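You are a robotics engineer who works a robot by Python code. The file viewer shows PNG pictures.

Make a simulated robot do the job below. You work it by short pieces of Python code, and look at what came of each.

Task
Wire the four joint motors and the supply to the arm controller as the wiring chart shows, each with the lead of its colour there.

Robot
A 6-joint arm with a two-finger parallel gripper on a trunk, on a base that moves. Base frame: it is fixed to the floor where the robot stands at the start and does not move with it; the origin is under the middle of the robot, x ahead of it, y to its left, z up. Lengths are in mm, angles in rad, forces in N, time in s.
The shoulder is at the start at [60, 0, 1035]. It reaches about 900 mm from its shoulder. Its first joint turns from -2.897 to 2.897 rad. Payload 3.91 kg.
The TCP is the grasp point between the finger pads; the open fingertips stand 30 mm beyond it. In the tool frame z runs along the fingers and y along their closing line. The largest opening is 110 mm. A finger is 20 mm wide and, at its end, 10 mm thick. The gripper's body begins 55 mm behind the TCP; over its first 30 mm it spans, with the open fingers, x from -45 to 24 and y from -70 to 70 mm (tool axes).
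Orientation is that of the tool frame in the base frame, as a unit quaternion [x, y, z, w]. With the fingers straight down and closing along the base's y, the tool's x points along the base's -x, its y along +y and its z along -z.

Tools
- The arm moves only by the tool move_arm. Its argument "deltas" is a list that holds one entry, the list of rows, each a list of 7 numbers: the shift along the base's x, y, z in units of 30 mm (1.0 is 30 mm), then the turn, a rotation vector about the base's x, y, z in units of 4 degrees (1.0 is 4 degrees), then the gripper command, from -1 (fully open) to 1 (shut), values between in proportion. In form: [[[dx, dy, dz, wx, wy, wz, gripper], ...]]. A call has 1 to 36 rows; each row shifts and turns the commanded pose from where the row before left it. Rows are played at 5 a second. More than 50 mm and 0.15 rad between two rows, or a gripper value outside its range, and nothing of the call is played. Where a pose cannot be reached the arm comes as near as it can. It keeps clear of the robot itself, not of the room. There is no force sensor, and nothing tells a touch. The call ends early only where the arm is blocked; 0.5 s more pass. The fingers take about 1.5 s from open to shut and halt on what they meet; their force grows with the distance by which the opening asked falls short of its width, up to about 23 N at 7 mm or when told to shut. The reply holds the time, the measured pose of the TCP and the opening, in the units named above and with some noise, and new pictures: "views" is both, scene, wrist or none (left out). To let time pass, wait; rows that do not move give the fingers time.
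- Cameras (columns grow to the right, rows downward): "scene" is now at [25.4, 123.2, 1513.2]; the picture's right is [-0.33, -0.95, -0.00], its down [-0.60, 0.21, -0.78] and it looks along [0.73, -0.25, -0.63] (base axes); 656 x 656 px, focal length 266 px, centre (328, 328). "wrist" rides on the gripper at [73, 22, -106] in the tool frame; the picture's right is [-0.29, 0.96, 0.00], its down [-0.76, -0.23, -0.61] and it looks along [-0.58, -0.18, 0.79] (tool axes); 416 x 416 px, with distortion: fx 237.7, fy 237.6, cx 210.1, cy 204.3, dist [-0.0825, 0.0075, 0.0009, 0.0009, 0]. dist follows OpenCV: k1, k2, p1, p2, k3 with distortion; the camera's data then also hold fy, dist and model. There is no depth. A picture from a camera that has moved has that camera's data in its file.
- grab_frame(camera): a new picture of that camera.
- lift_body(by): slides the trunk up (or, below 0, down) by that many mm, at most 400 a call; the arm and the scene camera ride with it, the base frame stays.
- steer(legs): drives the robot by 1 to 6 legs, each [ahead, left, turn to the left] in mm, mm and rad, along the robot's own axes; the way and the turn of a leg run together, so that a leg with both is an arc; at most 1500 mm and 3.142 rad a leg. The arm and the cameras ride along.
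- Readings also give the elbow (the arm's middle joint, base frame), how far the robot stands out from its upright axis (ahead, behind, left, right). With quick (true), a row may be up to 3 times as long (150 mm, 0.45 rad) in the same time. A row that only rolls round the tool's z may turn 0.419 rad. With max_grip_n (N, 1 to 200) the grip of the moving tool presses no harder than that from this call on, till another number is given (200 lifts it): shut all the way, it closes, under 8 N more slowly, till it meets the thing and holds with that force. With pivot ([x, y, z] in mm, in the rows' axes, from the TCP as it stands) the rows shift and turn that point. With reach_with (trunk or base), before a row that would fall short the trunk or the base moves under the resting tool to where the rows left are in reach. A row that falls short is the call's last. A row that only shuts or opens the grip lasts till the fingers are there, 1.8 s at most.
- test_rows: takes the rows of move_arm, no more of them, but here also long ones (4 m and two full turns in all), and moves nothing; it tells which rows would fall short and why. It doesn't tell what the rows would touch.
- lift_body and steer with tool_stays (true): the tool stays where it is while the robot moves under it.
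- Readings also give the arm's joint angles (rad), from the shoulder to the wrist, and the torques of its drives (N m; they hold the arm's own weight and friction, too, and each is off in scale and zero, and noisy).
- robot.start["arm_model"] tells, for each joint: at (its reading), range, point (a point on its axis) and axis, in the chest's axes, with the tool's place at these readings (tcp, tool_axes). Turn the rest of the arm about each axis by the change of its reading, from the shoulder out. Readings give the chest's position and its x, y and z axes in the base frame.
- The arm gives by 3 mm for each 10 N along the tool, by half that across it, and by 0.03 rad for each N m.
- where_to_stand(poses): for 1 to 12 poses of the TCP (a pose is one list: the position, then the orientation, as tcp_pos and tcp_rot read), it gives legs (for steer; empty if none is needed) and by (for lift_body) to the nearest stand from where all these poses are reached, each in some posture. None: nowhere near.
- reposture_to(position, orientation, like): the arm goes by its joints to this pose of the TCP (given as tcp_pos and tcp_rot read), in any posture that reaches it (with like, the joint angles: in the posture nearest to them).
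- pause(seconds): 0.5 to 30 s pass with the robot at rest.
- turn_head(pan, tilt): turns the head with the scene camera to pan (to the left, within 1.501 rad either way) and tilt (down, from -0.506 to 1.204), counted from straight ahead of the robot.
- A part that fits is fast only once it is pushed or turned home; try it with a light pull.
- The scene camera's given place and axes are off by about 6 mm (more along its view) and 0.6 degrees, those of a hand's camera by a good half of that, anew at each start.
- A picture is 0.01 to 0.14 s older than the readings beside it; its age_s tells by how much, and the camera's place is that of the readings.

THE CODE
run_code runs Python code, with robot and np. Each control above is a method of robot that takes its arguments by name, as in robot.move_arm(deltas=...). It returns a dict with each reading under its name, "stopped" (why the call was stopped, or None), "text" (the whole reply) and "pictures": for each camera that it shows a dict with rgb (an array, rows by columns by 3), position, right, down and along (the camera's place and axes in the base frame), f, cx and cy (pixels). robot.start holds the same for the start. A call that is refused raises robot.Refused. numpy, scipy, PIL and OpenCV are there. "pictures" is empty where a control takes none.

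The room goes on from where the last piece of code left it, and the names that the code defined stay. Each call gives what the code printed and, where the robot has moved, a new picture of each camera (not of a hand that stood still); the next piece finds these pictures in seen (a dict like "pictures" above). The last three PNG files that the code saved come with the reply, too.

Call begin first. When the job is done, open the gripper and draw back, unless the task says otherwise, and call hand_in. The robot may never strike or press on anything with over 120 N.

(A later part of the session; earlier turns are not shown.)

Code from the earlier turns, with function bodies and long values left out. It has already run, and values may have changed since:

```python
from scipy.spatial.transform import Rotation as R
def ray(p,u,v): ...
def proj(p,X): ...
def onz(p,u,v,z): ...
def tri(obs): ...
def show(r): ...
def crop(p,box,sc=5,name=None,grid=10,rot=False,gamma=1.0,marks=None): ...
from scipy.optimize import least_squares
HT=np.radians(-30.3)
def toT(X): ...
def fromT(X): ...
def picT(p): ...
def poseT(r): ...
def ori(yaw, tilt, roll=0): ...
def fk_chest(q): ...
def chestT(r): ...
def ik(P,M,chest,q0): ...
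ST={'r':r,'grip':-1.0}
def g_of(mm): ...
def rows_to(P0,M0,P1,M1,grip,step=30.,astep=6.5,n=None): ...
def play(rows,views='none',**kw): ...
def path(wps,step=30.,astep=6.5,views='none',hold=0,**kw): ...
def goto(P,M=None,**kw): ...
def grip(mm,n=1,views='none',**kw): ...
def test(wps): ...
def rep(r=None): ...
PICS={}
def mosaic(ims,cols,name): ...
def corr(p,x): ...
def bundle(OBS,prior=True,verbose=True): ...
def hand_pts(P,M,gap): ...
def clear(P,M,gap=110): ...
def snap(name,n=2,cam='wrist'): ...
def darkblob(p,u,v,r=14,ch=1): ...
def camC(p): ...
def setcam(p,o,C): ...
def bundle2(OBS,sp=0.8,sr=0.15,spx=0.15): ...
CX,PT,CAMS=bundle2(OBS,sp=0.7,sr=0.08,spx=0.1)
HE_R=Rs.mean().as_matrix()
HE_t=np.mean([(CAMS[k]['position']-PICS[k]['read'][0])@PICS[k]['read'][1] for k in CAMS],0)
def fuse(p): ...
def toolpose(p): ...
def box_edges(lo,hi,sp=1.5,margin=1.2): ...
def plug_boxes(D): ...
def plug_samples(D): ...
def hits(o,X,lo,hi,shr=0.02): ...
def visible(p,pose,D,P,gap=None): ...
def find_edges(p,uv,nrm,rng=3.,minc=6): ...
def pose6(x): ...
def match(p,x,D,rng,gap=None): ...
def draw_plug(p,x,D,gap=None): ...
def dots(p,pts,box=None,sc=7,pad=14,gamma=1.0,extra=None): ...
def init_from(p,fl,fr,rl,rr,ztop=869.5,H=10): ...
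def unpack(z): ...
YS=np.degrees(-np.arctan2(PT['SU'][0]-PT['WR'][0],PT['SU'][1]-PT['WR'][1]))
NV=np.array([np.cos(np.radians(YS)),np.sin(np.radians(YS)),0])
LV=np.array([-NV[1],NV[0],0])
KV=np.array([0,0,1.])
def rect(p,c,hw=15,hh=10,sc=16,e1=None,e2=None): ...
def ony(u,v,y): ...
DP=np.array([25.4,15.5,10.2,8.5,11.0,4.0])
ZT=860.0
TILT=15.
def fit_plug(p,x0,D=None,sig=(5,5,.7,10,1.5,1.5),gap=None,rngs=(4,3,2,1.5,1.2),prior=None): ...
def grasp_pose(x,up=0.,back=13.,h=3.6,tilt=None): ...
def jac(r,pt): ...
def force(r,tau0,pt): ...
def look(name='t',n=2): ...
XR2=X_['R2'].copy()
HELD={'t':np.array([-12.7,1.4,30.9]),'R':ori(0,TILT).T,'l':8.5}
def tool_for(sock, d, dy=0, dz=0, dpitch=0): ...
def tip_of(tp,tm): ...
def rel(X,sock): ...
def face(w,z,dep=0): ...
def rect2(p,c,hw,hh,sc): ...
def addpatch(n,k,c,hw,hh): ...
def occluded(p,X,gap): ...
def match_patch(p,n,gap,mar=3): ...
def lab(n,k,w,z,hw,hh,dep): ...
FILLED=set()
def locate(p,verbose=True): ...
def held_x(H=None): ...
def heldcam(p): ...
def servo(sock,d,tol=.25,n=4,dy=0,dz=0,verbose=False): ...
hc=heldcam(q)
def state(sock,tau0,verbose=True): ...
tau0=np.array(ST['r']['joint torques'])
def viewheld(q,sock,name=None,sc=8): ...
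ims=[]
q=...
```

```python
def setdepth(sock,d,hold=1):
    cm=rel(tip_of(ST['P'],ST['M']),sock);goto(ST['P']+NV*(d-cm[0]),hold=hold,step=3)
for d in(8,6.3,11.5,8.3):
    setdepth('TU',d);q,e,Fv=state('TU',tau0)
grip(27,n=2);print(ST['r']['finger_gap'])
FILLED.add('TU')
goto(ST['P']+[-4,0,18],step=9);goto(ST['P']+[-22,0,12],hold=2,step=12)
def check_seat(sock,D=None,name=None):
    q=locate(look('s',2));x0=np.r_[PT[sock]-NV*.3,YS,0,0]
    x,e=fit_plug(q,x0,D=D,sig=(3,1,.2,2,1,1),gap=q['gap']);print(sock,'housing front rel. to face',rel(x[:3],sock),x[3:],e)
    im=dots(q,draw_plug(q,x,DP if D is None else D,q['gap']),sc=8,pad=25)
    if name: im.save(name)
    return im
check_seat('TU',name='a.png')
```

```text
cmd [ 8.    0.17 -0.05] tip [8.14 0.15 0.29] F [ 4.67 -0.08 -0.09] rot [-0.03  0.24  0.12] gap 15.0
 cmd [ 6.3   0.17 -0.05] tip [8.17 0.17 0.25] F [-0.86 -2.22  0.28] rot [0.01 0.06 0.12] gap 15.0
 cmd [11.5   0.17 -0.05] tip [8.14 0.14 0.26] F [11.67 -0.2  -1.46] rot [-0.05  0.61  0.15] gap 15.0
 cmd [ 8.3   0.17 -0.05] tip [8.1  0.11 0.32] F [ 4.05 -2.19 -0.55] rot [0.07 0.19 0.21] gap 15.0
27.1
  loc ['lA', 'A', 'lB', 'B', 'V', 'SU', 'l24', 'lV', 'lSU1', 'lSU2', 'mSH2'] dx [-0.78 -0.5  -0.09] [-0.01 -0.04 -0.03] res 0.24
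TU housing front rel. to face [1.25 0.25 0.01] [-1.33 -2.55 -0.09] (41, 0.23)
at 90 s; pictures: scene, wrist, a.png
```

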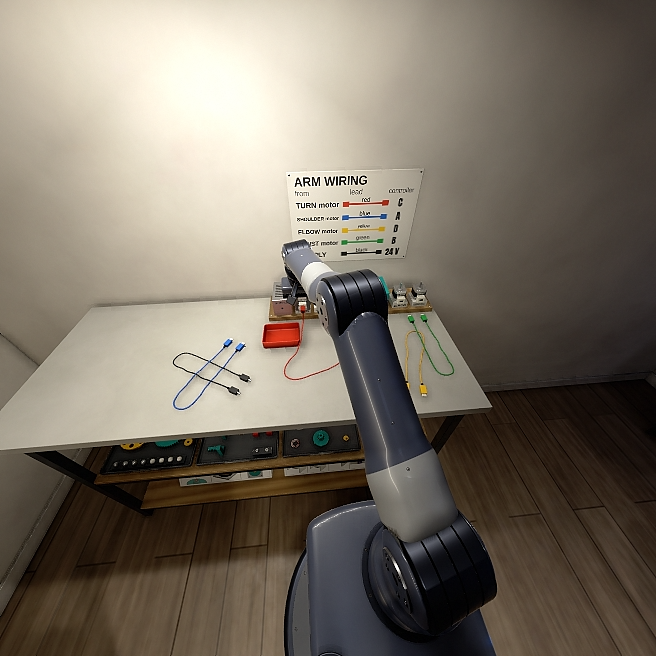

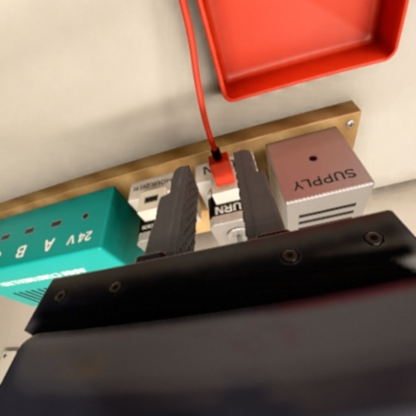

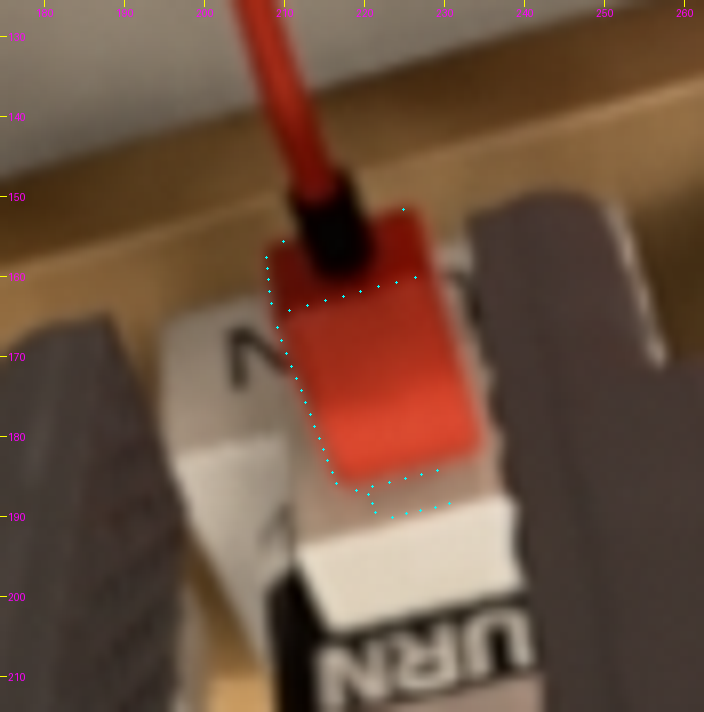

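```python
YOFF=1.6
def hover(x,up=30,via=None,open_mm=32,D=None,name='a.png',step=25):
    ST['grip']=g_of(open_mm)
    P,M=grasp_pose(x,up=up);P=P-M[:,1]*YOFF
    path((via or [])+[(P,M)],hold=3,step=step);rep()
    p=look('h');x1,e=fit_plug(p,x,D=D,sig=(8,8,.3,15,.3,.3),gap=p['gap'],rngs=(6,4,3,2,1.5,1.2));print('plug',x1,e)
    if name: dots(p,draw_plug(p,x1,DP if D is None else D,p['gap']),box=(150,90,290,230),sc=6).save(name)
    return x1
XR2n=hover(XR2,via=[(ST['P']+[-30,-20,15],None)])
```

```text
t 92.0 P [245.22 331.16 924.3 ] err [ 0.81 -0.53  1.72] rot err deg [ 0.2   0.36 -0.06] gap 32.3 
  q [-0.072, 0.747, 0.0, 1.367, -0.232, 0.853, 0.897] tau [-0.06, -22.72, -0.13, -4.88, -0.12, -0.26, 0.01] trunk [-475.0, 115.0]
plug [261.14 320.17 865.1  -40.81  -0.19  -2.54] (88, 0.2)
at 92 s; pictures: scene, wrist, a.png
```

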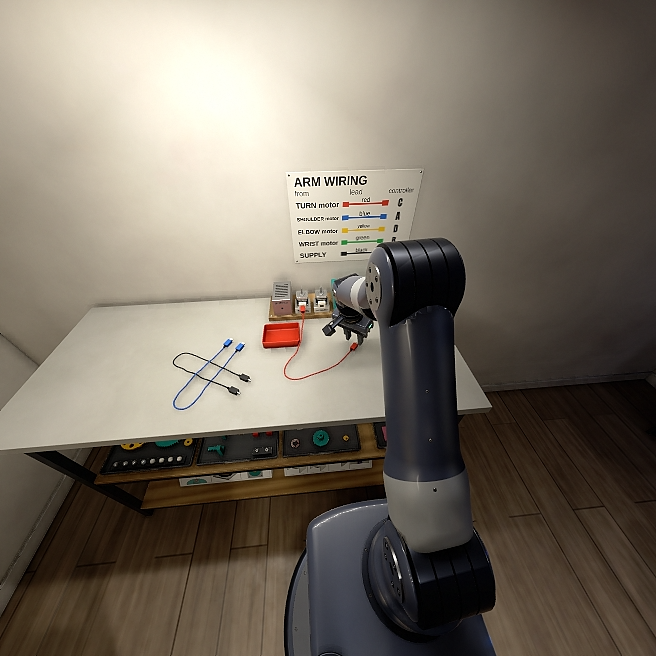

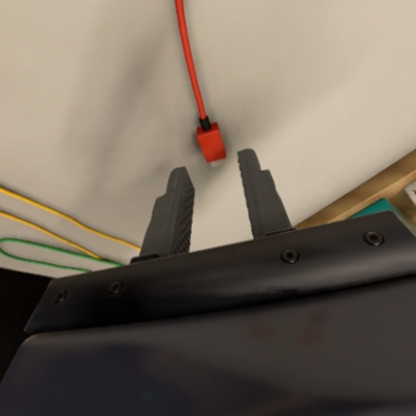

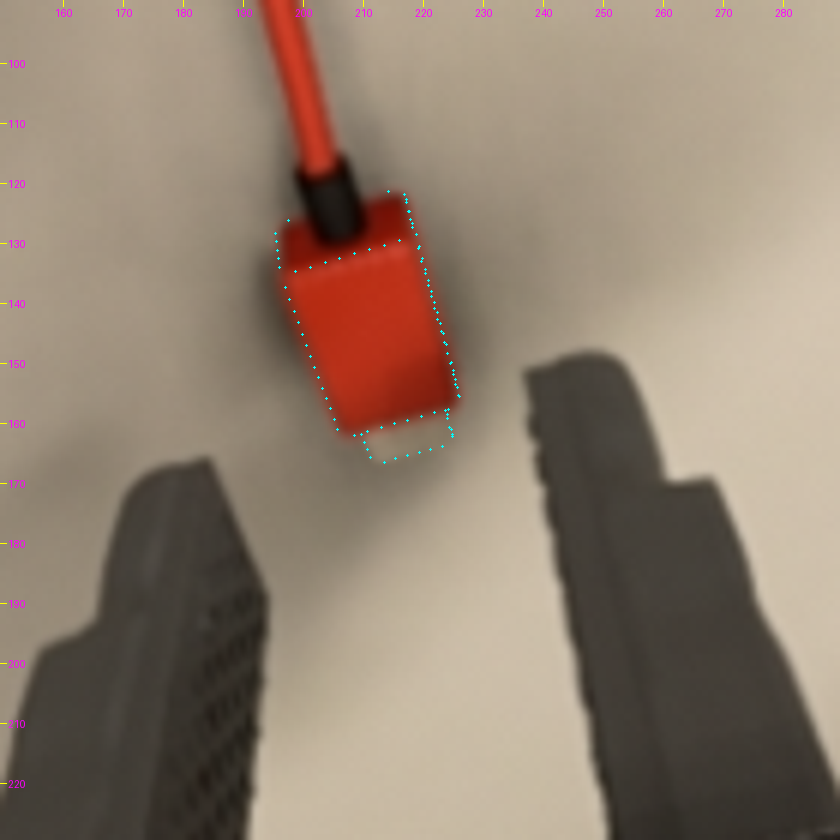

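```python
def fit_plug(p,x0,D=None,sig=(5,5,.7,10,0,0),gap=None,rngs=(4,3,2,1.5,1.2),prior=None,tongue=True):
    D=DP if D is None else D; x=np.array(x0,float); pr=np.array(x0 if prior is None else prior,float); P,T,I=plug_samples(D)
    sig=np.array(sig,float);fr=sig>0
    for rng in rngs:
        i,uv,nr,w=match(p,x,D,rng,gap)
        if not tongue: m=I[i,0]==0;i,uv,nr,w=i[m],uv[m],nr[m],w[m]
        sc=max(1.5,rng)
        def f(y):
            xx=x.copy();xx[fr]=y;c,Rm=pose6(xx);r_=((proj(p,P[i]@Rm.T+c)-uv)*nr).sum(1)*w/0.4
            return np.r_[np.sign(r_)*sc*np.sqrt(np.log1p((r_/sc)**2))*.6,(y-pr[fr])/sig[fr]]
        o=least_squares(f,x[fr],max_nfev=20);x[fr]=o.x
    return x,(len(i),round(float(np.median(abs(o.fun[:len(i)]))*.4/.6),2))
def hover(x,up=30,via=None,open_mm=32,D=None,name='a.png',step=25):
    ST['grip']=g_of(open_mm)
    P,M=grasp_pose(x,up=up);P=P-M[:,1]*YOFF
    path((via or [])+[(P,M)],hold=3,step=step);rep()
    p=look('h');x1,e=fit_plug(p,x,D=D,sig=(8,8,0,15,0,0),gap=p['gap'],rngs=(6,4,3,2,1.5,1.2));print('plug',x1,e)
    if name: dots(p,draw_plug(p,x1,DP if D is None else D,p['gap']),box=(150,90,290,230),sc=6).save(name)
    return x1
def descend(x,D=None,final=-0.7):
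    D=DP if D is None else D
    x=np.array(x);x[4:]=0;x[2]=ZT+D[2]/2;ests=[];errs=[]
    for up in(12,6,2.5):
        P,M=grasp_pose(x,up=up);P=P-M[:,1]*YOFF;goto(P,M,hold=2,step=10)
        p=look('h',1);x1,e=fit_plug(p,x,D=D,sig=(5,5,0,8,0,0),gap=p['gap']);tp,tm=toolpose(p);errs.append(tp-P);ests.append(x1);x=np.mean(ests,0)
        print(' up',up,'plug',x1[[0,1,3]],e,'tool err',tp-P)
    tau0=np.array(ST['r']['joint torques']);er=np.mean(errs,0)
    P,M=grasp_pose(x,up=final+0.4);P=P-M[:,1]*YOFF-er*[.7,.7,1];r=goto(P,M,hold=2,step=5)
    p=look('g0');x1,e=fit_plug(p,x,D=D,sig=(5,5,0,8,0,0),gap=p['gap']);tp,tm=toolpose(p)
    print(' at grasp: plug in tool',(x1[:3]-tp)@tm,'yaw diff',x1[3]-x[3],'F',force(r,tau0,P+30*M[:,2]),'z err',tp[2]-(P+er)[2])
    # best estimate of the tool height over the bench
    ST['zg']=0.5*tp[2]+0.5*(P+er)[2];return x1
def close_on(D=None,lift=25,l=8.5):
    D=DP if D is None else D
    grip(D[1]+4);grip(0,n=2);p1=look('g1');print('gap',p1['gap'])
    M0=ori(0,TILT);zg=0.7*ST['zg']+0.3*toolpose(p1)[0][2]
    x0=np.r_[M0@np.array([-12.7,YOFF,30.9]),0,0,0];x0[2]=ZT+D[2]/2-zg
    x1,e=fit_plug(heldcam(p1),x0,D=D,sig=(3,1,0,0,0,0),gap=D[1])
    HELD.update(t=M0.T@x1[:3],R=M0.T,l=l,D=D);print('held',HELD['t'],e)
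    goto(ST['P']+[0,0,lift],step=10,hold=2);p2=look('g2')
    x2,e=fit_plug(heldcam(p2),x1,D=D,sig=(3,1,0,0,0,0),gap=D[1]);print('after lift',x2-x1,e)
    mosaic([dots(p,draw_plug(heldcam(p),x1,D,D[1]),box=(165,130,265,230),sc=7,gamma=.8) for p in(p1,p2)],2,'a.png')
x=descend(XR2n);close_on()
```

```text
up 12 plug [261.07 320.94 -40.58] (76, 0.21) tool err [0.57 0.49 0.7 ]
 up 6 plug [261.2  320.98 -40.42] (82, 0.23) tool err [0.13 0.85 1.58]
 up 2.5 plug [260.85 320.96 -40.54] (84, 0.22) tool err [-0.17  0.12  0.91]
 at grasp: plug in tool [-12.79   1.97  31.48] yaw diff 0.14435471009753797 F [ 0.07 -0.04 -0.48] z err -0.1133188178276896
gap 15.1
held [-12.93   1.66  31.34] (36, 0.19)
after lift [ 0.08 -0.06  0.    0.    0.    0.  ] (37, 0.18)
at 98 s; pictures: scene, wrist, a.png
```

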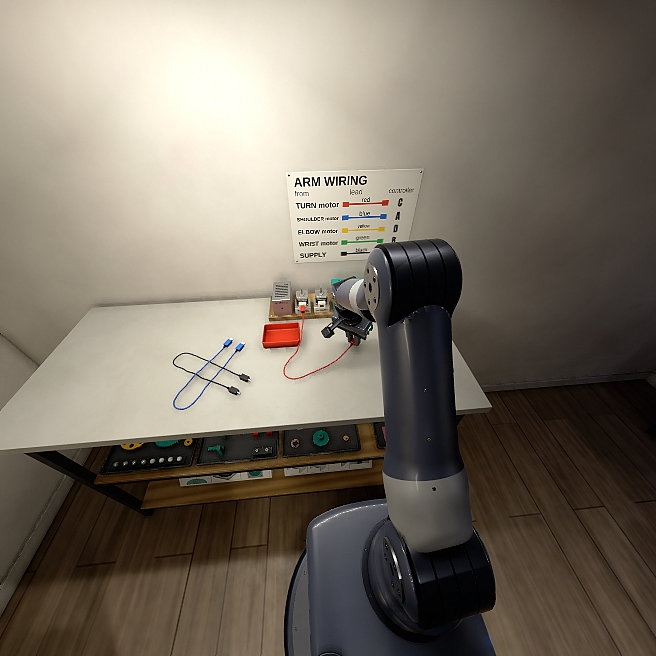

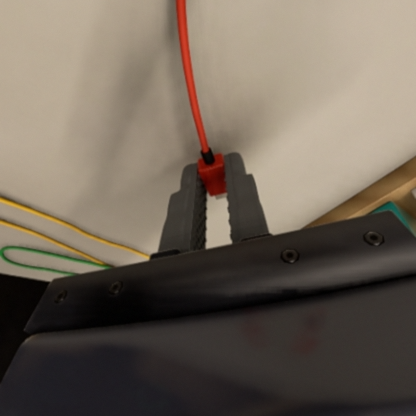

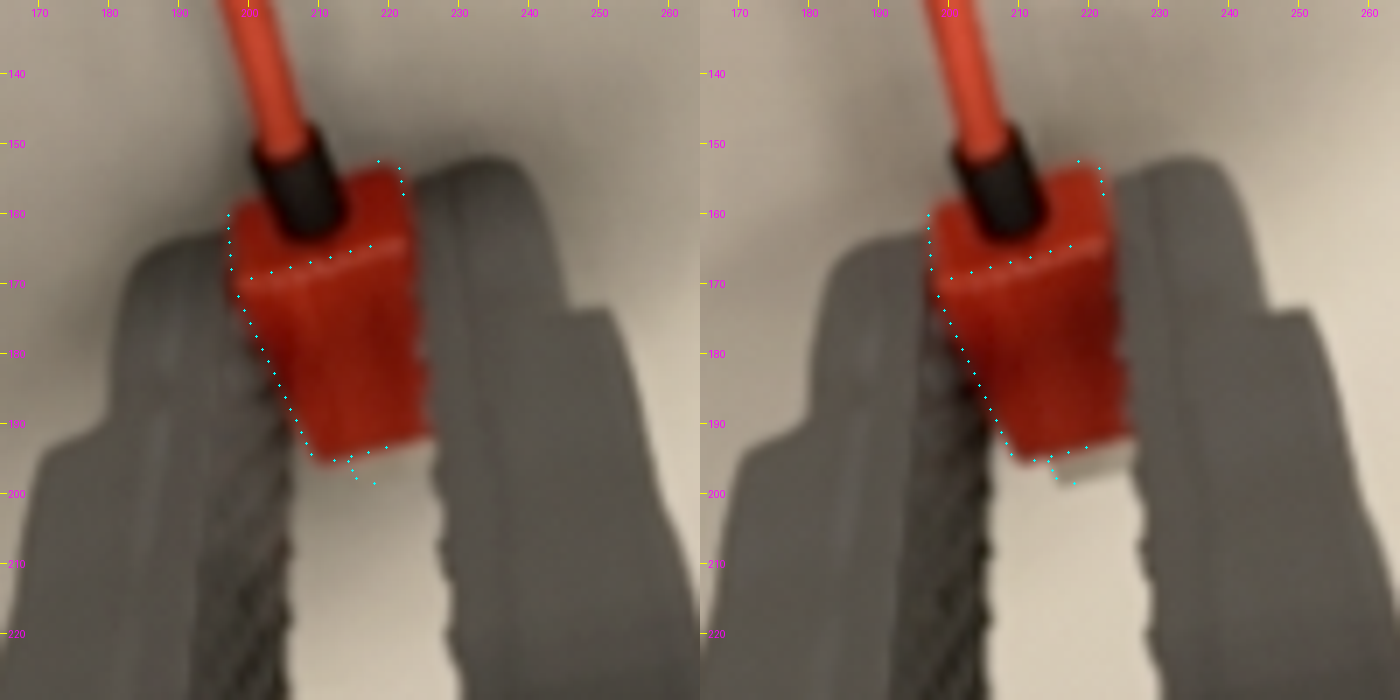

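```python
def servo(sock,d,tol=.35,n=4,dy=0,dz=0,verbose=False,gain=.7):
    P0,M=tool_for(sock,d,dy,dz)
    for i in range(n+1):
        q=locate(look('s',1),verbose);tp,tm=toolpose(q);e=rel(tip_of(tp,tm),sock)-[-d,dy,dz]
        re=R.from_matrix(tm@M.T).as_rotvec()
        print(' servo e',e,'rot',np.degrees(re))
        if (max(abs(e[1:]))<tol and abs(e[0])<1.2) or i==n: break
        goto(ST['P']-(NV*e[0]+(LV*e[1]+KV*e[2])*gain),step=10,hold=2)
    return q
def held_shift(q):
    D=HELD.get('D',DP);x=held_x();x2,e=fit_plug(heldcam(q),x,D=D,sig=(3,0,0,0,0,0),gap=D[1],tongue=False,rngs=(3,2,1.5));return round(x2[0]-x[0],2)
def viewheld(q,sock,name=None,sc=8):
    D=HELD.get('D',DP)
    im=dots(q,draw_plug(heldcam(q),held_x(),D,D[1]),box=(165,130,275,240),sc=sc,extra=proj(q,[PT[sock]+LV*a+KV*b for a in(-6,6) for b in(-2.9,2.9)]),gamma=.8)
    if name: im.save(name)
    return im
def approach(sock,via=None,step=15,astep=4):
    P,M=tool_for(sock,20);print('clear',clear(P,M,15.5))
    path((via or [])+[(P,M)],step=step,astep=astep,hold=3);rep()
    q=servo(sock,7,n=1,dz=.1,verbose=True);q=servo(sock,2.5,dz=.1);print('shift in hand',held_shift(q));return q
def push(sock,full=7.6,fmax=18.5):
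    tau0=np.array(ST['r']['joint torques']);ST['tau0']=tau0;ims=[];last=-9;ok=False
    for i in range(16):
        goto(ST['P']+NV*1.5,hold=1);q,e,Fv=state(sock,tau0)
        if i%2: ims.append(viewheld(q,sock,sc=4))
        if e[0]>full and e[0]-last<.25 and Fv[0]>14: ok=True;break
        if e[0]<1.0 and Fv[0]>8: print('missed?');break
        if Fv[0]>fmax: print('force limit');ok=e[0]>full;break
        last=e[0]
    ims.append(viewheld(q,sock,sc=4));mosaic(ims,4,'a.png');ST['depth']=e[0];print('shift in hand',held_shift(q),'ok',ok);return ok
q=approach('C',via=[(ST['P']+[0,0,25],None)])
ok=push('C')
```

```text
clear [('ctrl', 29.0), ('mR', 31.9)]
t 101.8 P [364.65 237.18 937.7 ] err [ 0.41 -0.99 -0.19] rot err deg [-0.14  0.05  0.21] gap 15.1 
  q [0.147, 1.009, 0.0, 0.829, 0.038, 1.042, -0.148] tau [-0.19, -28.74, 0.06, -6.19, 0.04, -0.28, 0.07] trunk [-475.0, 115.0]
  loc ['A', 'V', 'EL', 'WR', 'mEL1', 'mEL2', 'mWR1', 'mWR2'] dx [0.58 0.01 1.02] [0.01 0.01 0.06] res 0.15
 servo e [-11.47   0.11  -0.5 ] rot [-0.15  0.03  0.2 ]
  loc ['A', 'V', 'EL', 'WR', 'mEL1', 'mEL2', 'mWR1', 'mWR2'] dx [-0.62  0.31  0.17] [-0.01 -0.05  0.08] res 0.13
 servo e [-1.08  1.22  1.44] rot [-0.16 -0.05  0.21]
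 servo e [-5.58  1.22  1.43] rot [-0.16 -0.05  0.21]
 servo e [0.38 0.64 0.21] rot [-0.13 -0.09  0.22]
 servo e [ 0.23 -0.26 -0.63] rot [-0.15 -0.06  0.19]
 servo e [0.15 0.05 0.51] rot [-0.16 -0.02  0.2 ]
 servo e [0.14 0.04 0.4 ] rot [-0.15 -0.01  0.2 ]
shift in hand 0.78
 cmd [-2.21 -1.23 -0.72] tip [-1.57 -0.52  0.26] F [-0.46  0.29  0.38] rot [-0.16  0.03  0.2 ] gap 15.1
 cmd [-0.71 -1.23 -0.72] tip [ 0.03 -0.25  0.09] F [0.45 0.09 0.57] rot [-0.15  0.07  0.21] gap 15.1
 cmd [ 0.79 -1.23 -0.72] tip [ 1.22 -0.18  0.12] F [3.09 0.11 0.31] rot [-0.14  0.17  0.22] gap 15.1
 cmd [ 2.29 -1.23 -0.72] tip [ 1.88 -0.16  0.1 ] F [ 5.3   0.07 -0.04] rot [-0.14  0.28  0.22] gap 15.1
 cmd [ 3.79 -1.23 -0.72] tip [ 2.4  -0.03  0.09] F [ 8.76 -0.32 -0.69] rot [-0.11  0.45  0.25] gap 15.1
 cmd [ 5.29 -1.23 -0.72] tip [3.48 0.04 0.05] F [10.89 -0.5  -1.5 ] rot [-0.13  0.57  0.22] gap 15.1
 cmd [ 6.79 -1.23 -0.72] tip [4.36 0.02 0.05] F [14.14 -0.87 -2.58] rot [-0.1   0.74  0.24] gap 15.1
 cmd [ 8.29 -1.23 -0.72] tip [ 5.96 -0.    0.04] F [11.84 -0.62 -3.78] rot [-0.11  0.5   0.24] gap 15.1
 cmd [ 9.79 -1.23 -0.72] tip [ 7.95 -0.    0.02] F [11.45 -0.63 -1.08] rot [-0.09  0.57  0.26] gap 15.1
 cmd [11.29 -1.23 -0.72] tip [ 8.21 -0.03  0.02] F [13.76 -0.87 -1.47] rot [-0.08  0.67  0.23] gap 15.1
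 cmd [12.79 -1.23 -0.72] tip [ 8.28 -0.   -0.03] F [19.93 -1.13 -4.31] rot [-0.08  0.85  0.18] gap 15.1
shift in hand 1.09 ok True
at 111 s; pictures: scene, wrist, a.png
```

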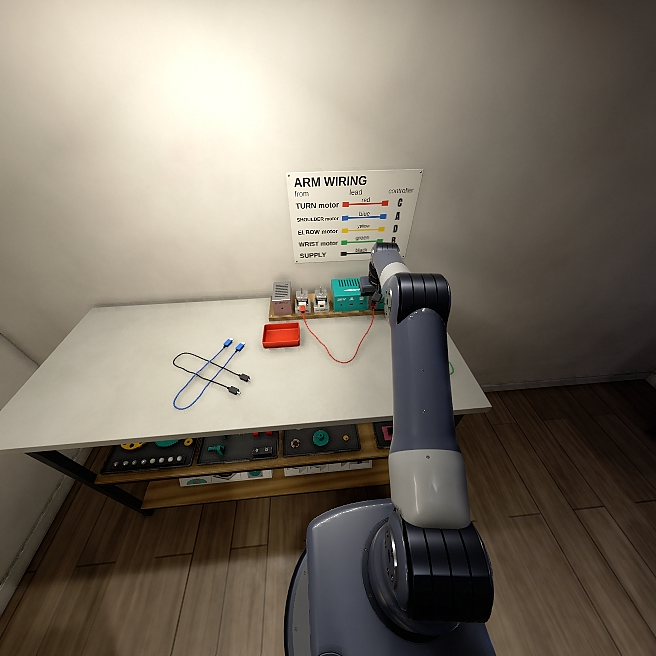

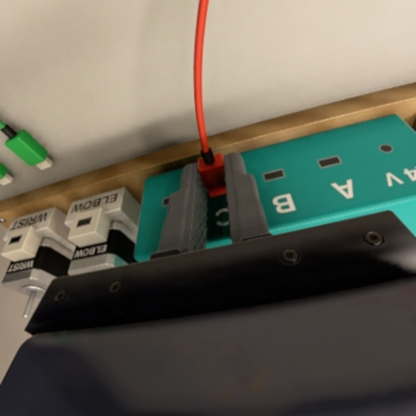

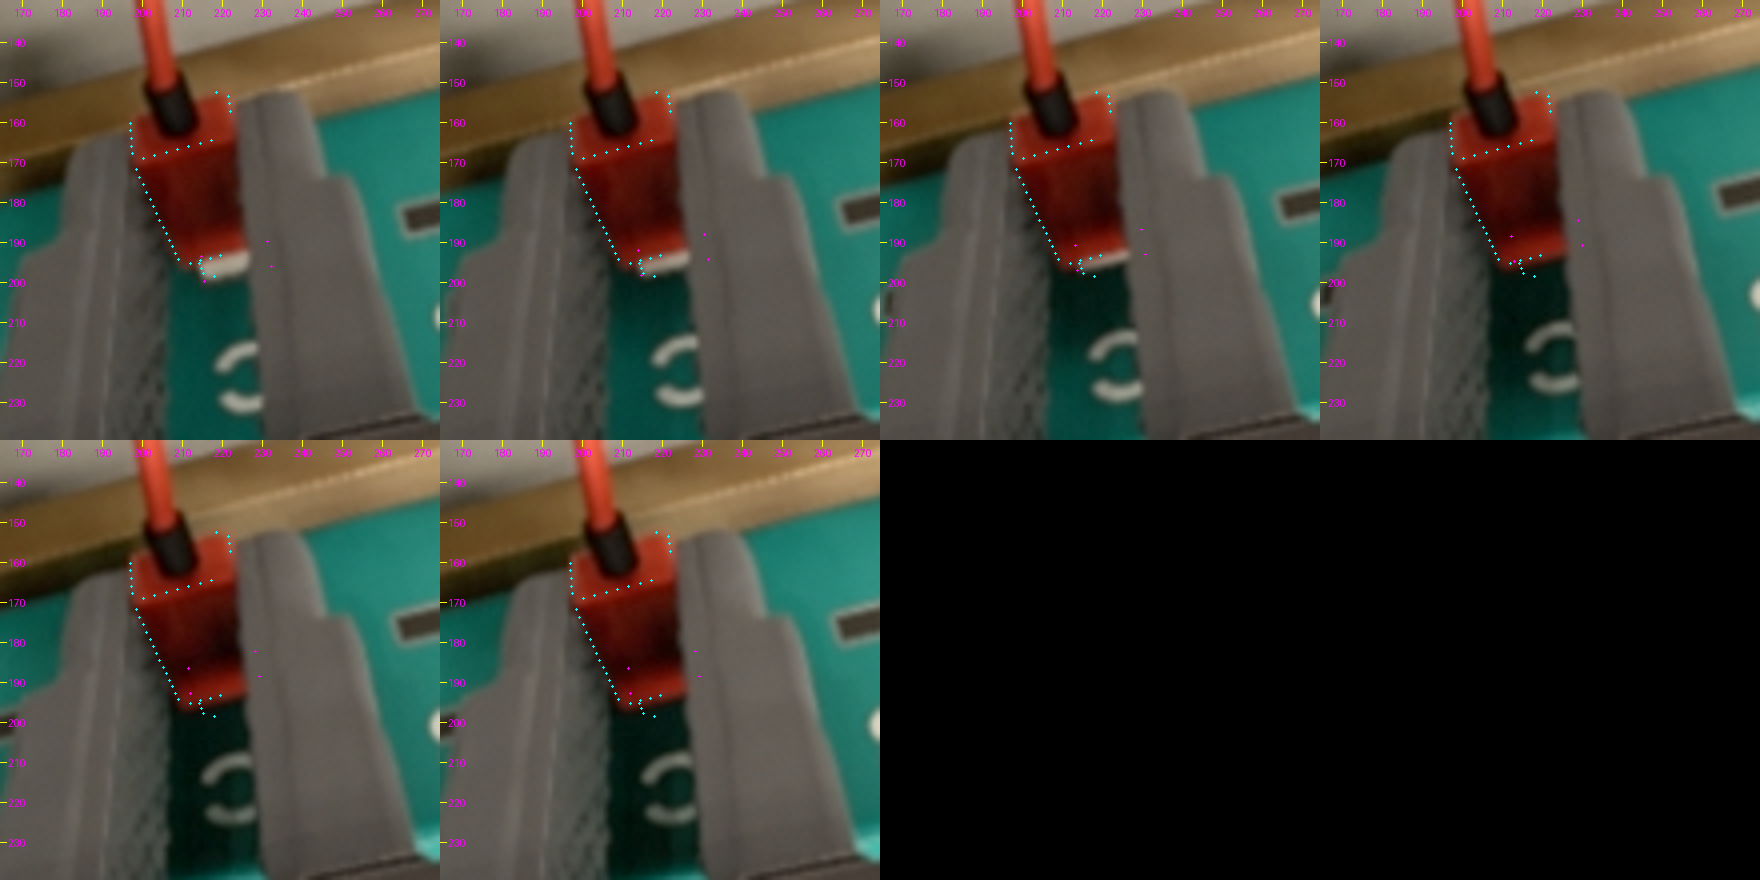

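```python
def check_seat(sock,D=None,name=None):
    D=DP if D is None else D
    q=locate(look('s',2));x0=np.r_[PT[sock]-NV*.3,YS,0,0]
    x,e=fit_plug(q,x0,D=D,sig=(3,1,0,2,0,0),gap=q['gap'],tongue=False,rngs=(2,1.5,1.2));print(sock,'housing front rel. to face',rel(x[:3],sock),x[3:],e)
    im=dots(q,draw_plug(q,x0,D,q['gap']),sc=8,pad=25)
    if name: im.save(name)
    return im
def finish(sock,open_mm=26):
    d0=ST['depth']
    for d in(d0-1,d0-3.3,d0+3.5,d0-.7):
        setdepth(sock,d);q,e,Fv=state(sock,ST['tau0'])
    grip(open_mm,n=2);FILLED.add(sock)
    goto(ST['P']+[-4,0,18],step=9);goto(ST['P']+[-22,0,12],hold=2,step=12)
    check_seat(sock,HELD.get('D'),name='a.png')
finish('C')
```

```text
cmd [ 7.28 -1.23 -0.72] tip [ 8.28 -0.01  0.03] F [ 4.71 -1.23 -0.61] rot [-0.06  0.25  0.25] gap 15.1
 cmd [ 4.98 -1.23 -0.72] tip [ 8.25 -0.02  0.09] F [-2.19 -2.39  1.35] rot [-0.   -0.15  0.36] gap 15.1
 cmd [11.78 -1.23 -0.72] tip [ 8.31 -0.02 -0.01] F [16.12 -2.88 -1.95] rot [0.04 0.74 0.24] gap 15.1
 cmd [ 7.58 -1.23 -0.72] tip [ 8.29 -0.04  0.05] F [ 4.4  -1.82 -2.28] rot [-0.05  0.01  0.26] gap 15.1
  loc ['lA', 'A', 'V', 'EL', 'WR', 'l24', 'lV', 'mEL1', 'mEL2', 'mWR2'] dx [ 0.4  -0.23 -0.18] [-0.02 -0.02 -0.04] res 0.13
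C housing front rel. to face [ 0.5 -0.2  0. ] [-0.1  0.   0. ] (41, 0.19)
at 117 s; pictures: scene, wrist, a.png
```

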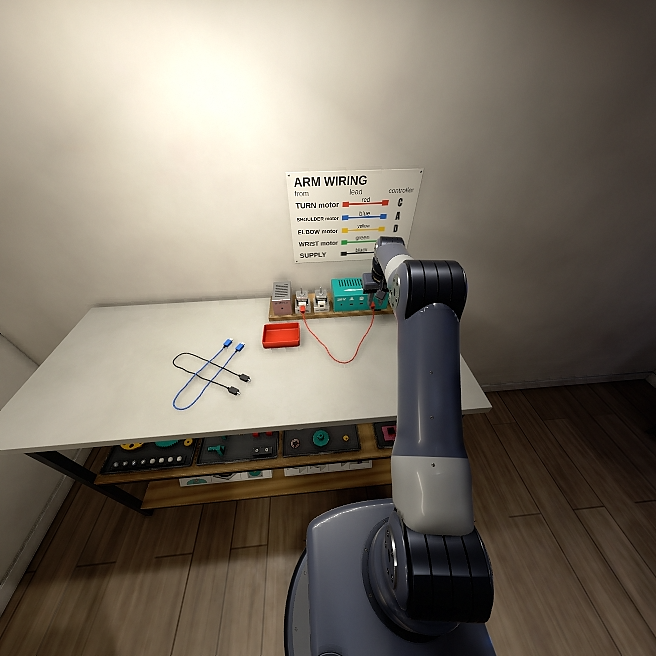

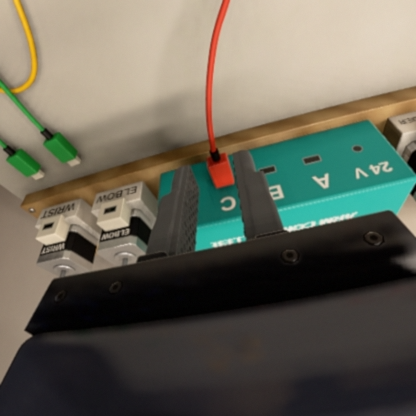

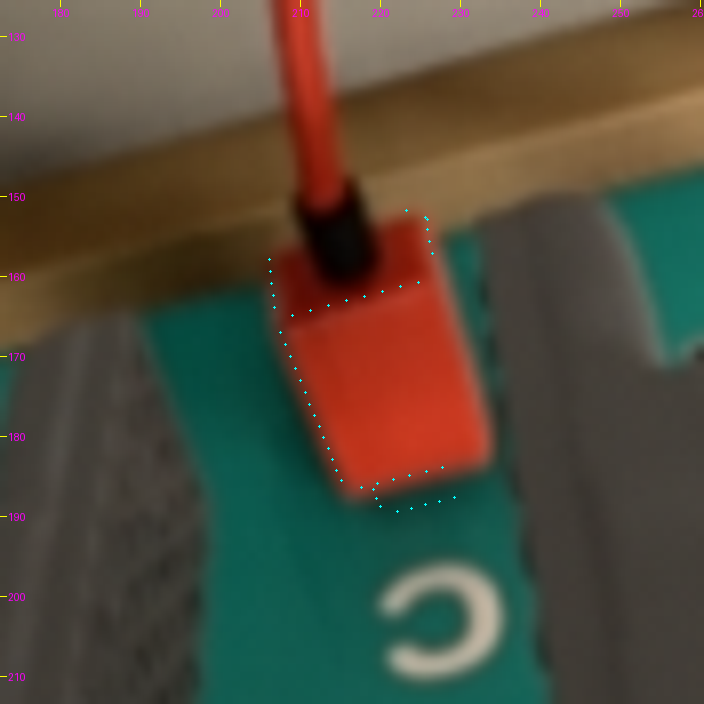

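```python
wps=[((290,240,1030),ori(0,25)),((290,200,1230),ori(0,62))]
print(test(wps))
for P,M in wps: print(ik(np.array(P),M,chestT(ST['r']),ST['r']['joint angles']))
path(wps,hold=2);rep()
p=look('chart');crop(p,(0,0,416,280),3,'a.png',grid=0,rot=True)
```

```text
every row is in reach
(array([ 0.18,  0.63,  0.  ,  1.25,  0.1 ,  0.83, -0.23]), np.float64(3.374741519378554e-13))
(array([ 0.31,  0.32,  0.  ,  1.35,  0.62,  0.49, -0.71]), np.float64(2.432931144472866e-13))
t 120.3 P [ 290.43  202.26 1229.1 ] err [ 0.43  2.26 -0.9 ] rot err deg [-0.2   0.2  -0.09] gap 25.9 
  q [0.307, 0.328, 0.0, 1.337, 0.599, 0.494, -0.693] tau [0.12, -16.22, -0.04, -6.68, 0.25, -0.99, 0.01] trunk [-475.0, 115.0]
at 120 s; pictures: scene, wrist, a.png
```

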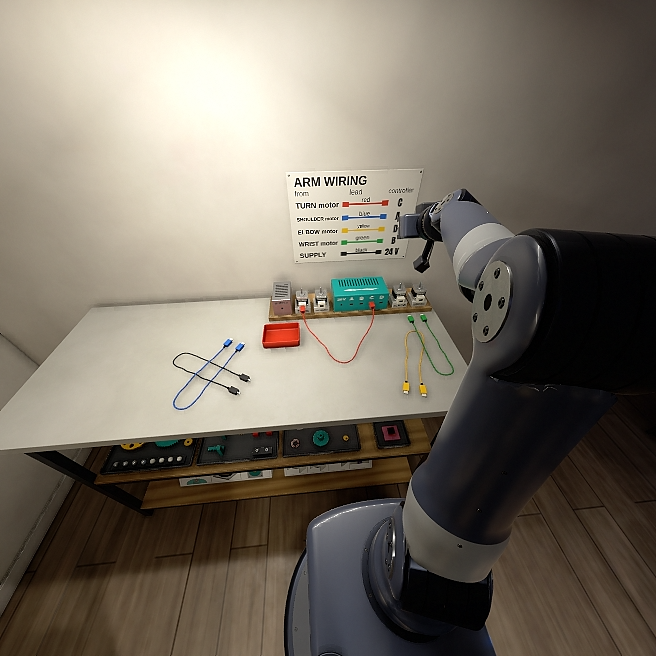

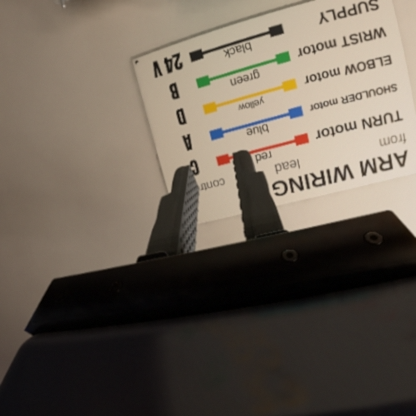

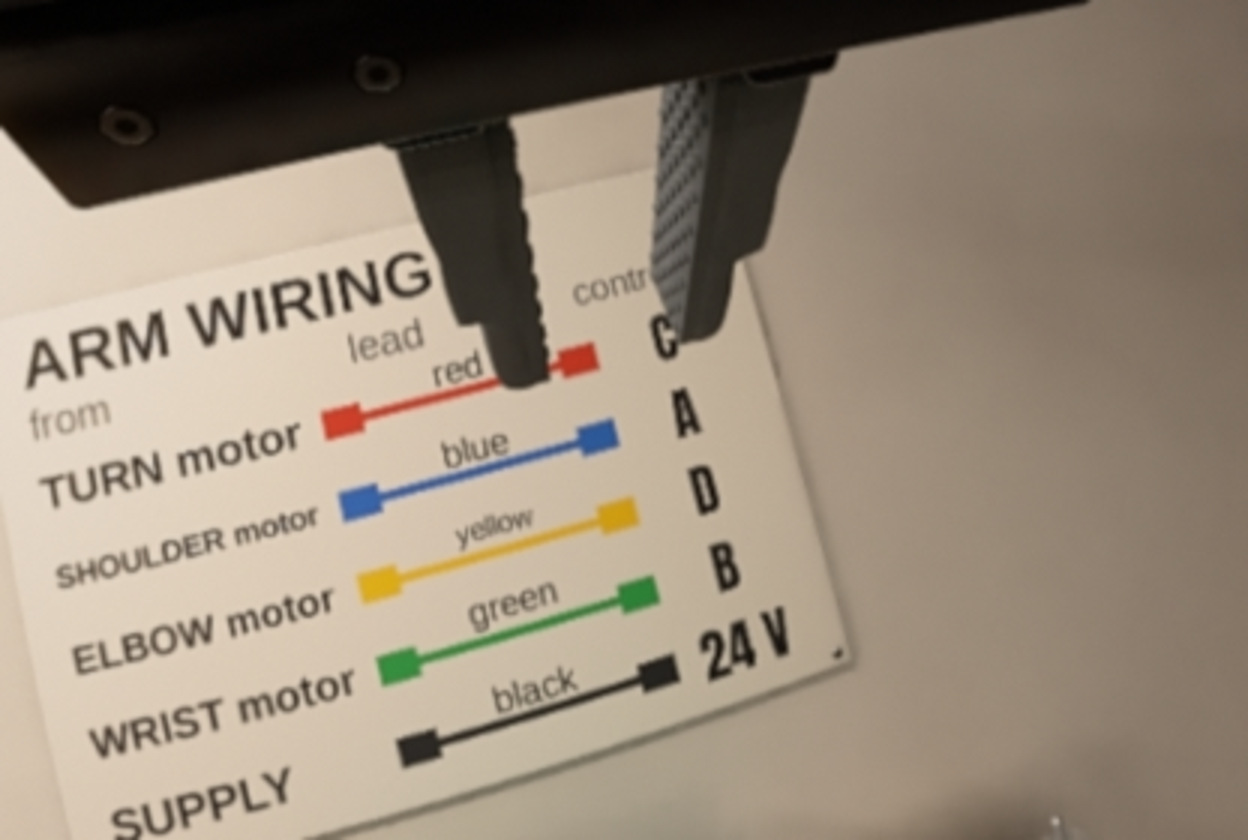

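```python
goto((230,330,1080),ori(0,15))
def drive(ahead,left,turn=0):
    r=robot.steer(legs=[[ahead,left,turn]]);ST['r']=r;ST['P'],ST['M']=poseT(r);print(r['stopped'],'chest',chestT(r)[0],'heading',np.degrees(r['robot x, y, heading'][2]-HT));return r
r=drive(0,200)
wps=[((200,680,1040),ori(-10,10)),((235,745,990),ori(-20,5))]
print(test(wps))
ST['grip']=-1
path(wps,hold=3);rep()
p=look('bk1');crop(p,(0,0,416,280),3.5,'a.png',grid=20)
```

```text
None chest [-350.14  525.65 1035.7 ] heading 0.16241997611869502
every row is in reach
t 127.6 P [236.18 742.25 991.3 ] err [ 1.18 -2.75  1.3 ] rot err deg [-0.28 -0.08  0.08] gap 110.2 
  q [-0.414, 0.796, 0.0, 1.033, -0.068, 1.248, 0.78] tau [0.06, -25.54, 0.13, -5.49, 0.02, -0.03, 0.02] trunk [-475.0, 115.0]
at 128 s; pictures: scene, wrist, a.png
```

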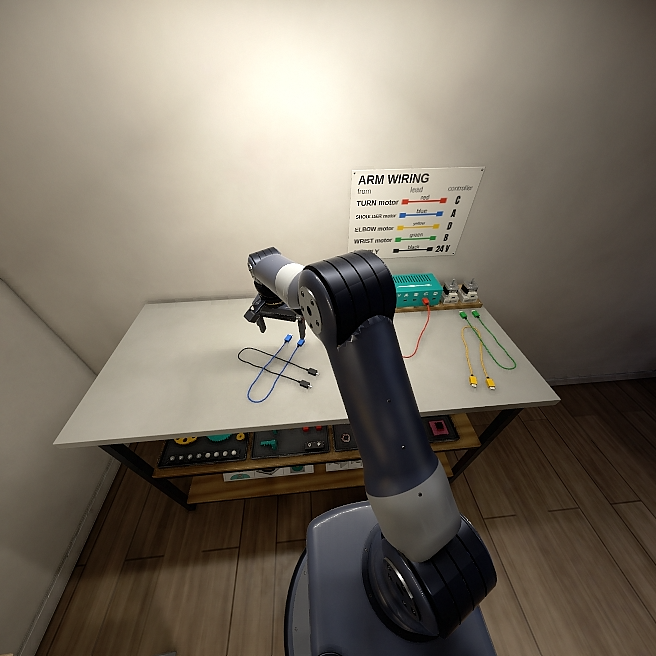

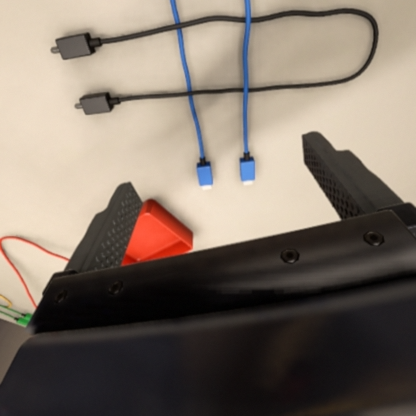

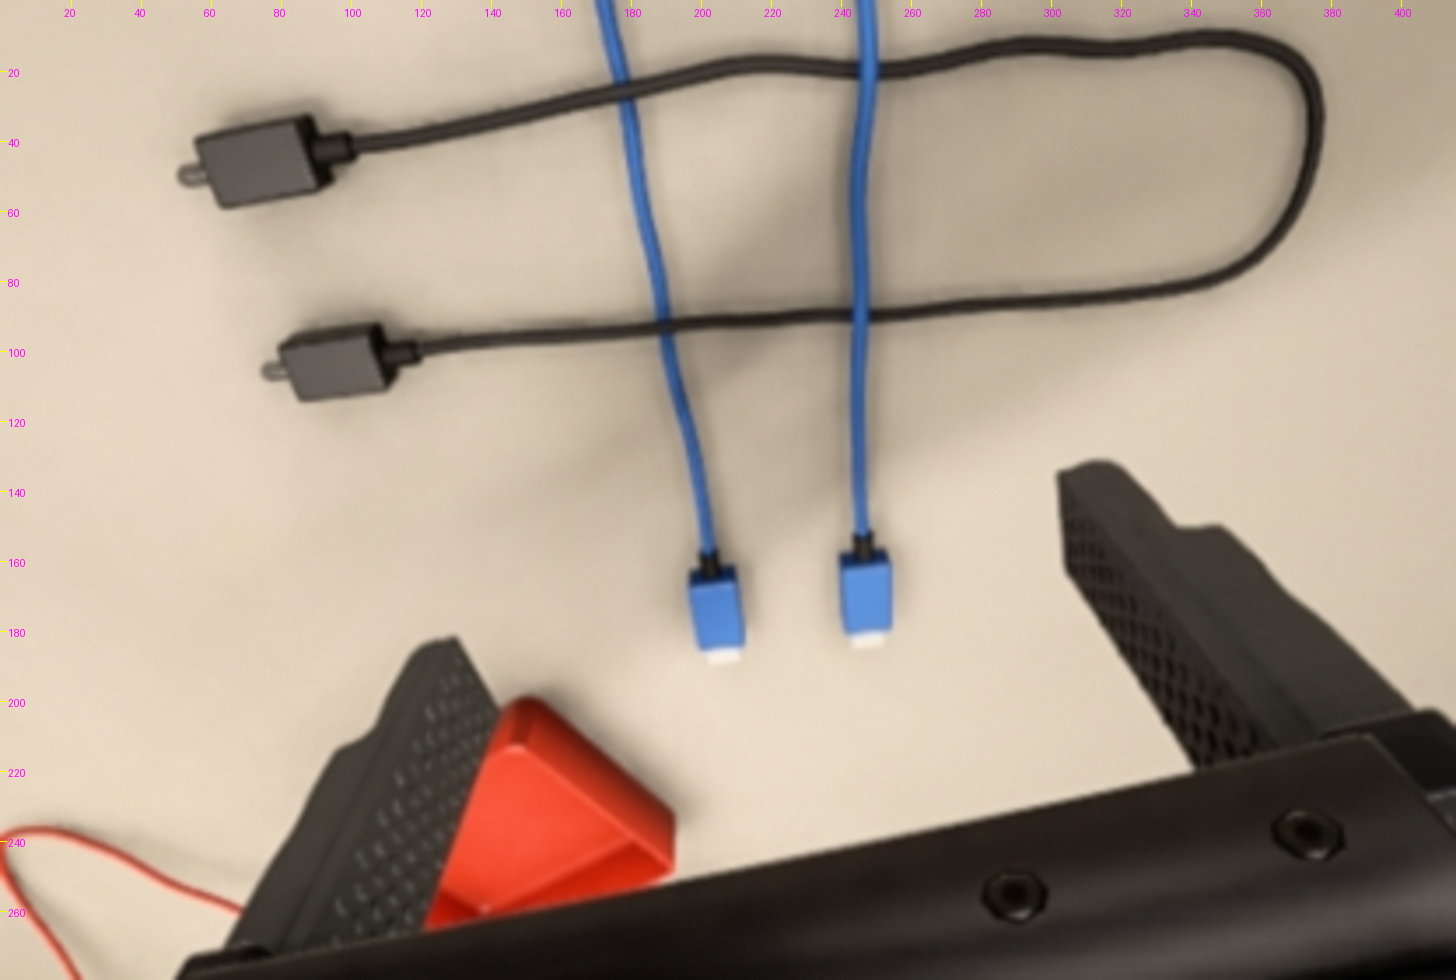

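```python
p=PICS['bk1']
for n,uv in dict(K1front=(58,49),K1rear=(90,44),K2front=(82,106),K2rear=(110,102),x11=(178,25),x12=(247,20),x21=(189,92),x22=(245,89),tip=(375,35),B1front=(247,180),B1rear=(246,159),B2front=(205,185),B2rear=(203,165)).items(): print(n,onz(p,*uv,870 if n[0] in'KB' else 863))
Sd=picT(seen['scene']);print('blue loop',onz(Sd,256,402,866))
a=PICS['d7'];b=PICS['d9'];print('tray corner',tri([(CAMS['d7'],176,105),(CAMS['d9'],168,120),(CAMS['d8'],202,113)]),tri([(CAMS['d7'],343,60),(CAMS['d9'],313,57),(CAMS['d8'],326,114)]))
for uv in((151,199),(192,234),(147,212),(191,247)): print(onz(p,*uv,860),onz(p,*uv,890))
poses={'k1':((150,685,935),ori(-110,15)),'k2':((140,675,935),ori(-25,10)),'k3':((155,665,935),ori(40,10))}
print(test(list(poses.values())))
for k,(P,M) in poses.items():
    print(clear(P,M));goto(P,M,hold=3);rep();look(k)
mosaic([crop(PICS[k],(100,70,330,240),4,grid=20,gamma=.7) for k in poses],2,'a.png')
```

```text
K1front [116.98 680.23 870.  ]
K1rear [131.9  703.36 870.  ]
K2front [158.07 655.86 870.  ]
K2rear [172.24 679.08 870.  ]
x11 [165.91 765.38 863.  ]
x12 [195.24 810.27 863.  ]
x21 [211.07 739.19 863.  ]
x22 [239.31 781.17 863.  ]
tip [263.97 893.15 863.  ]
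B1front [323.78 731.44 870.  ]
B1rear [299.06 744.94 870.  ]
B2front [300.37 689.03 870.  ]
B2rear [277.34 703.96 870.  ]
blue loop [ 86.13 827.58 866.  ]
tray corner (array([364.09, 502.71, 886.42]), [1.1, 1.3, 1.3]) (array([359.01, 612.59, 894.71]), [0.9, 1.1, 0.9])
[282.47 616.27 860.  ] [267.   639.44 890.  ]
[367.06 613.85 860.  ] [340.41 637.34 890.  ]
[295.38 595.1  860.  ] [278.2  621.07 890.  ]
[390.13 592.68 860.  ] [360.42 618.97 890.  ]
every row is in reach
[('table', 41.4), ('tray', 65.7)]
t 131.1 P [149.12 684.9  935.9 ] err [-0.88 -0.1   0.9 ] rot err deg [-0.15  0.05  0.17] gap 110.2 
  q [-0.429, 0.744, 0.0, 1.332, -0.199, 1.258, 2.424] tau [0.31, -22.2, 0.24, -4.79, -0.08, 0.32, -0.04] trunk [-475.0, 115.0]
[('table', 41.7), ('tray', 125.5)]
t 134.6 P [141.9  674.07 936.6 ] err [ 1.9  -0.93  1.6 ] rot err deg [0.04 0.03 0.17] gap 110.2 
  q [-0.386, 0.578, 0.0, 1.607, -0.169, 0.845, 0.925] tau [0.12, -18.63, -0.02, -4.62, -0.05, -0.04, 0.04] trunk [-475.0, 115.0]
[('table', 41.7), ('tray', 62.5)]
t 137.3 P [156.08 662.67 936.7 ] err [ 1.08 -2.33  1.7 ] rot err deg [-0.1  -0.09 -0.27] gap 110.2 
  q [-0.267, 0.581, 0.0, 1.599, 0.099, 0.805, -0.492] tau [0.03, -19.68, 0.12, -4.58, 0.05, -0.2, 0.04] trunk [-475.0, 115.0]
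at 137 s; pictures: scene, wrist, a.png
```

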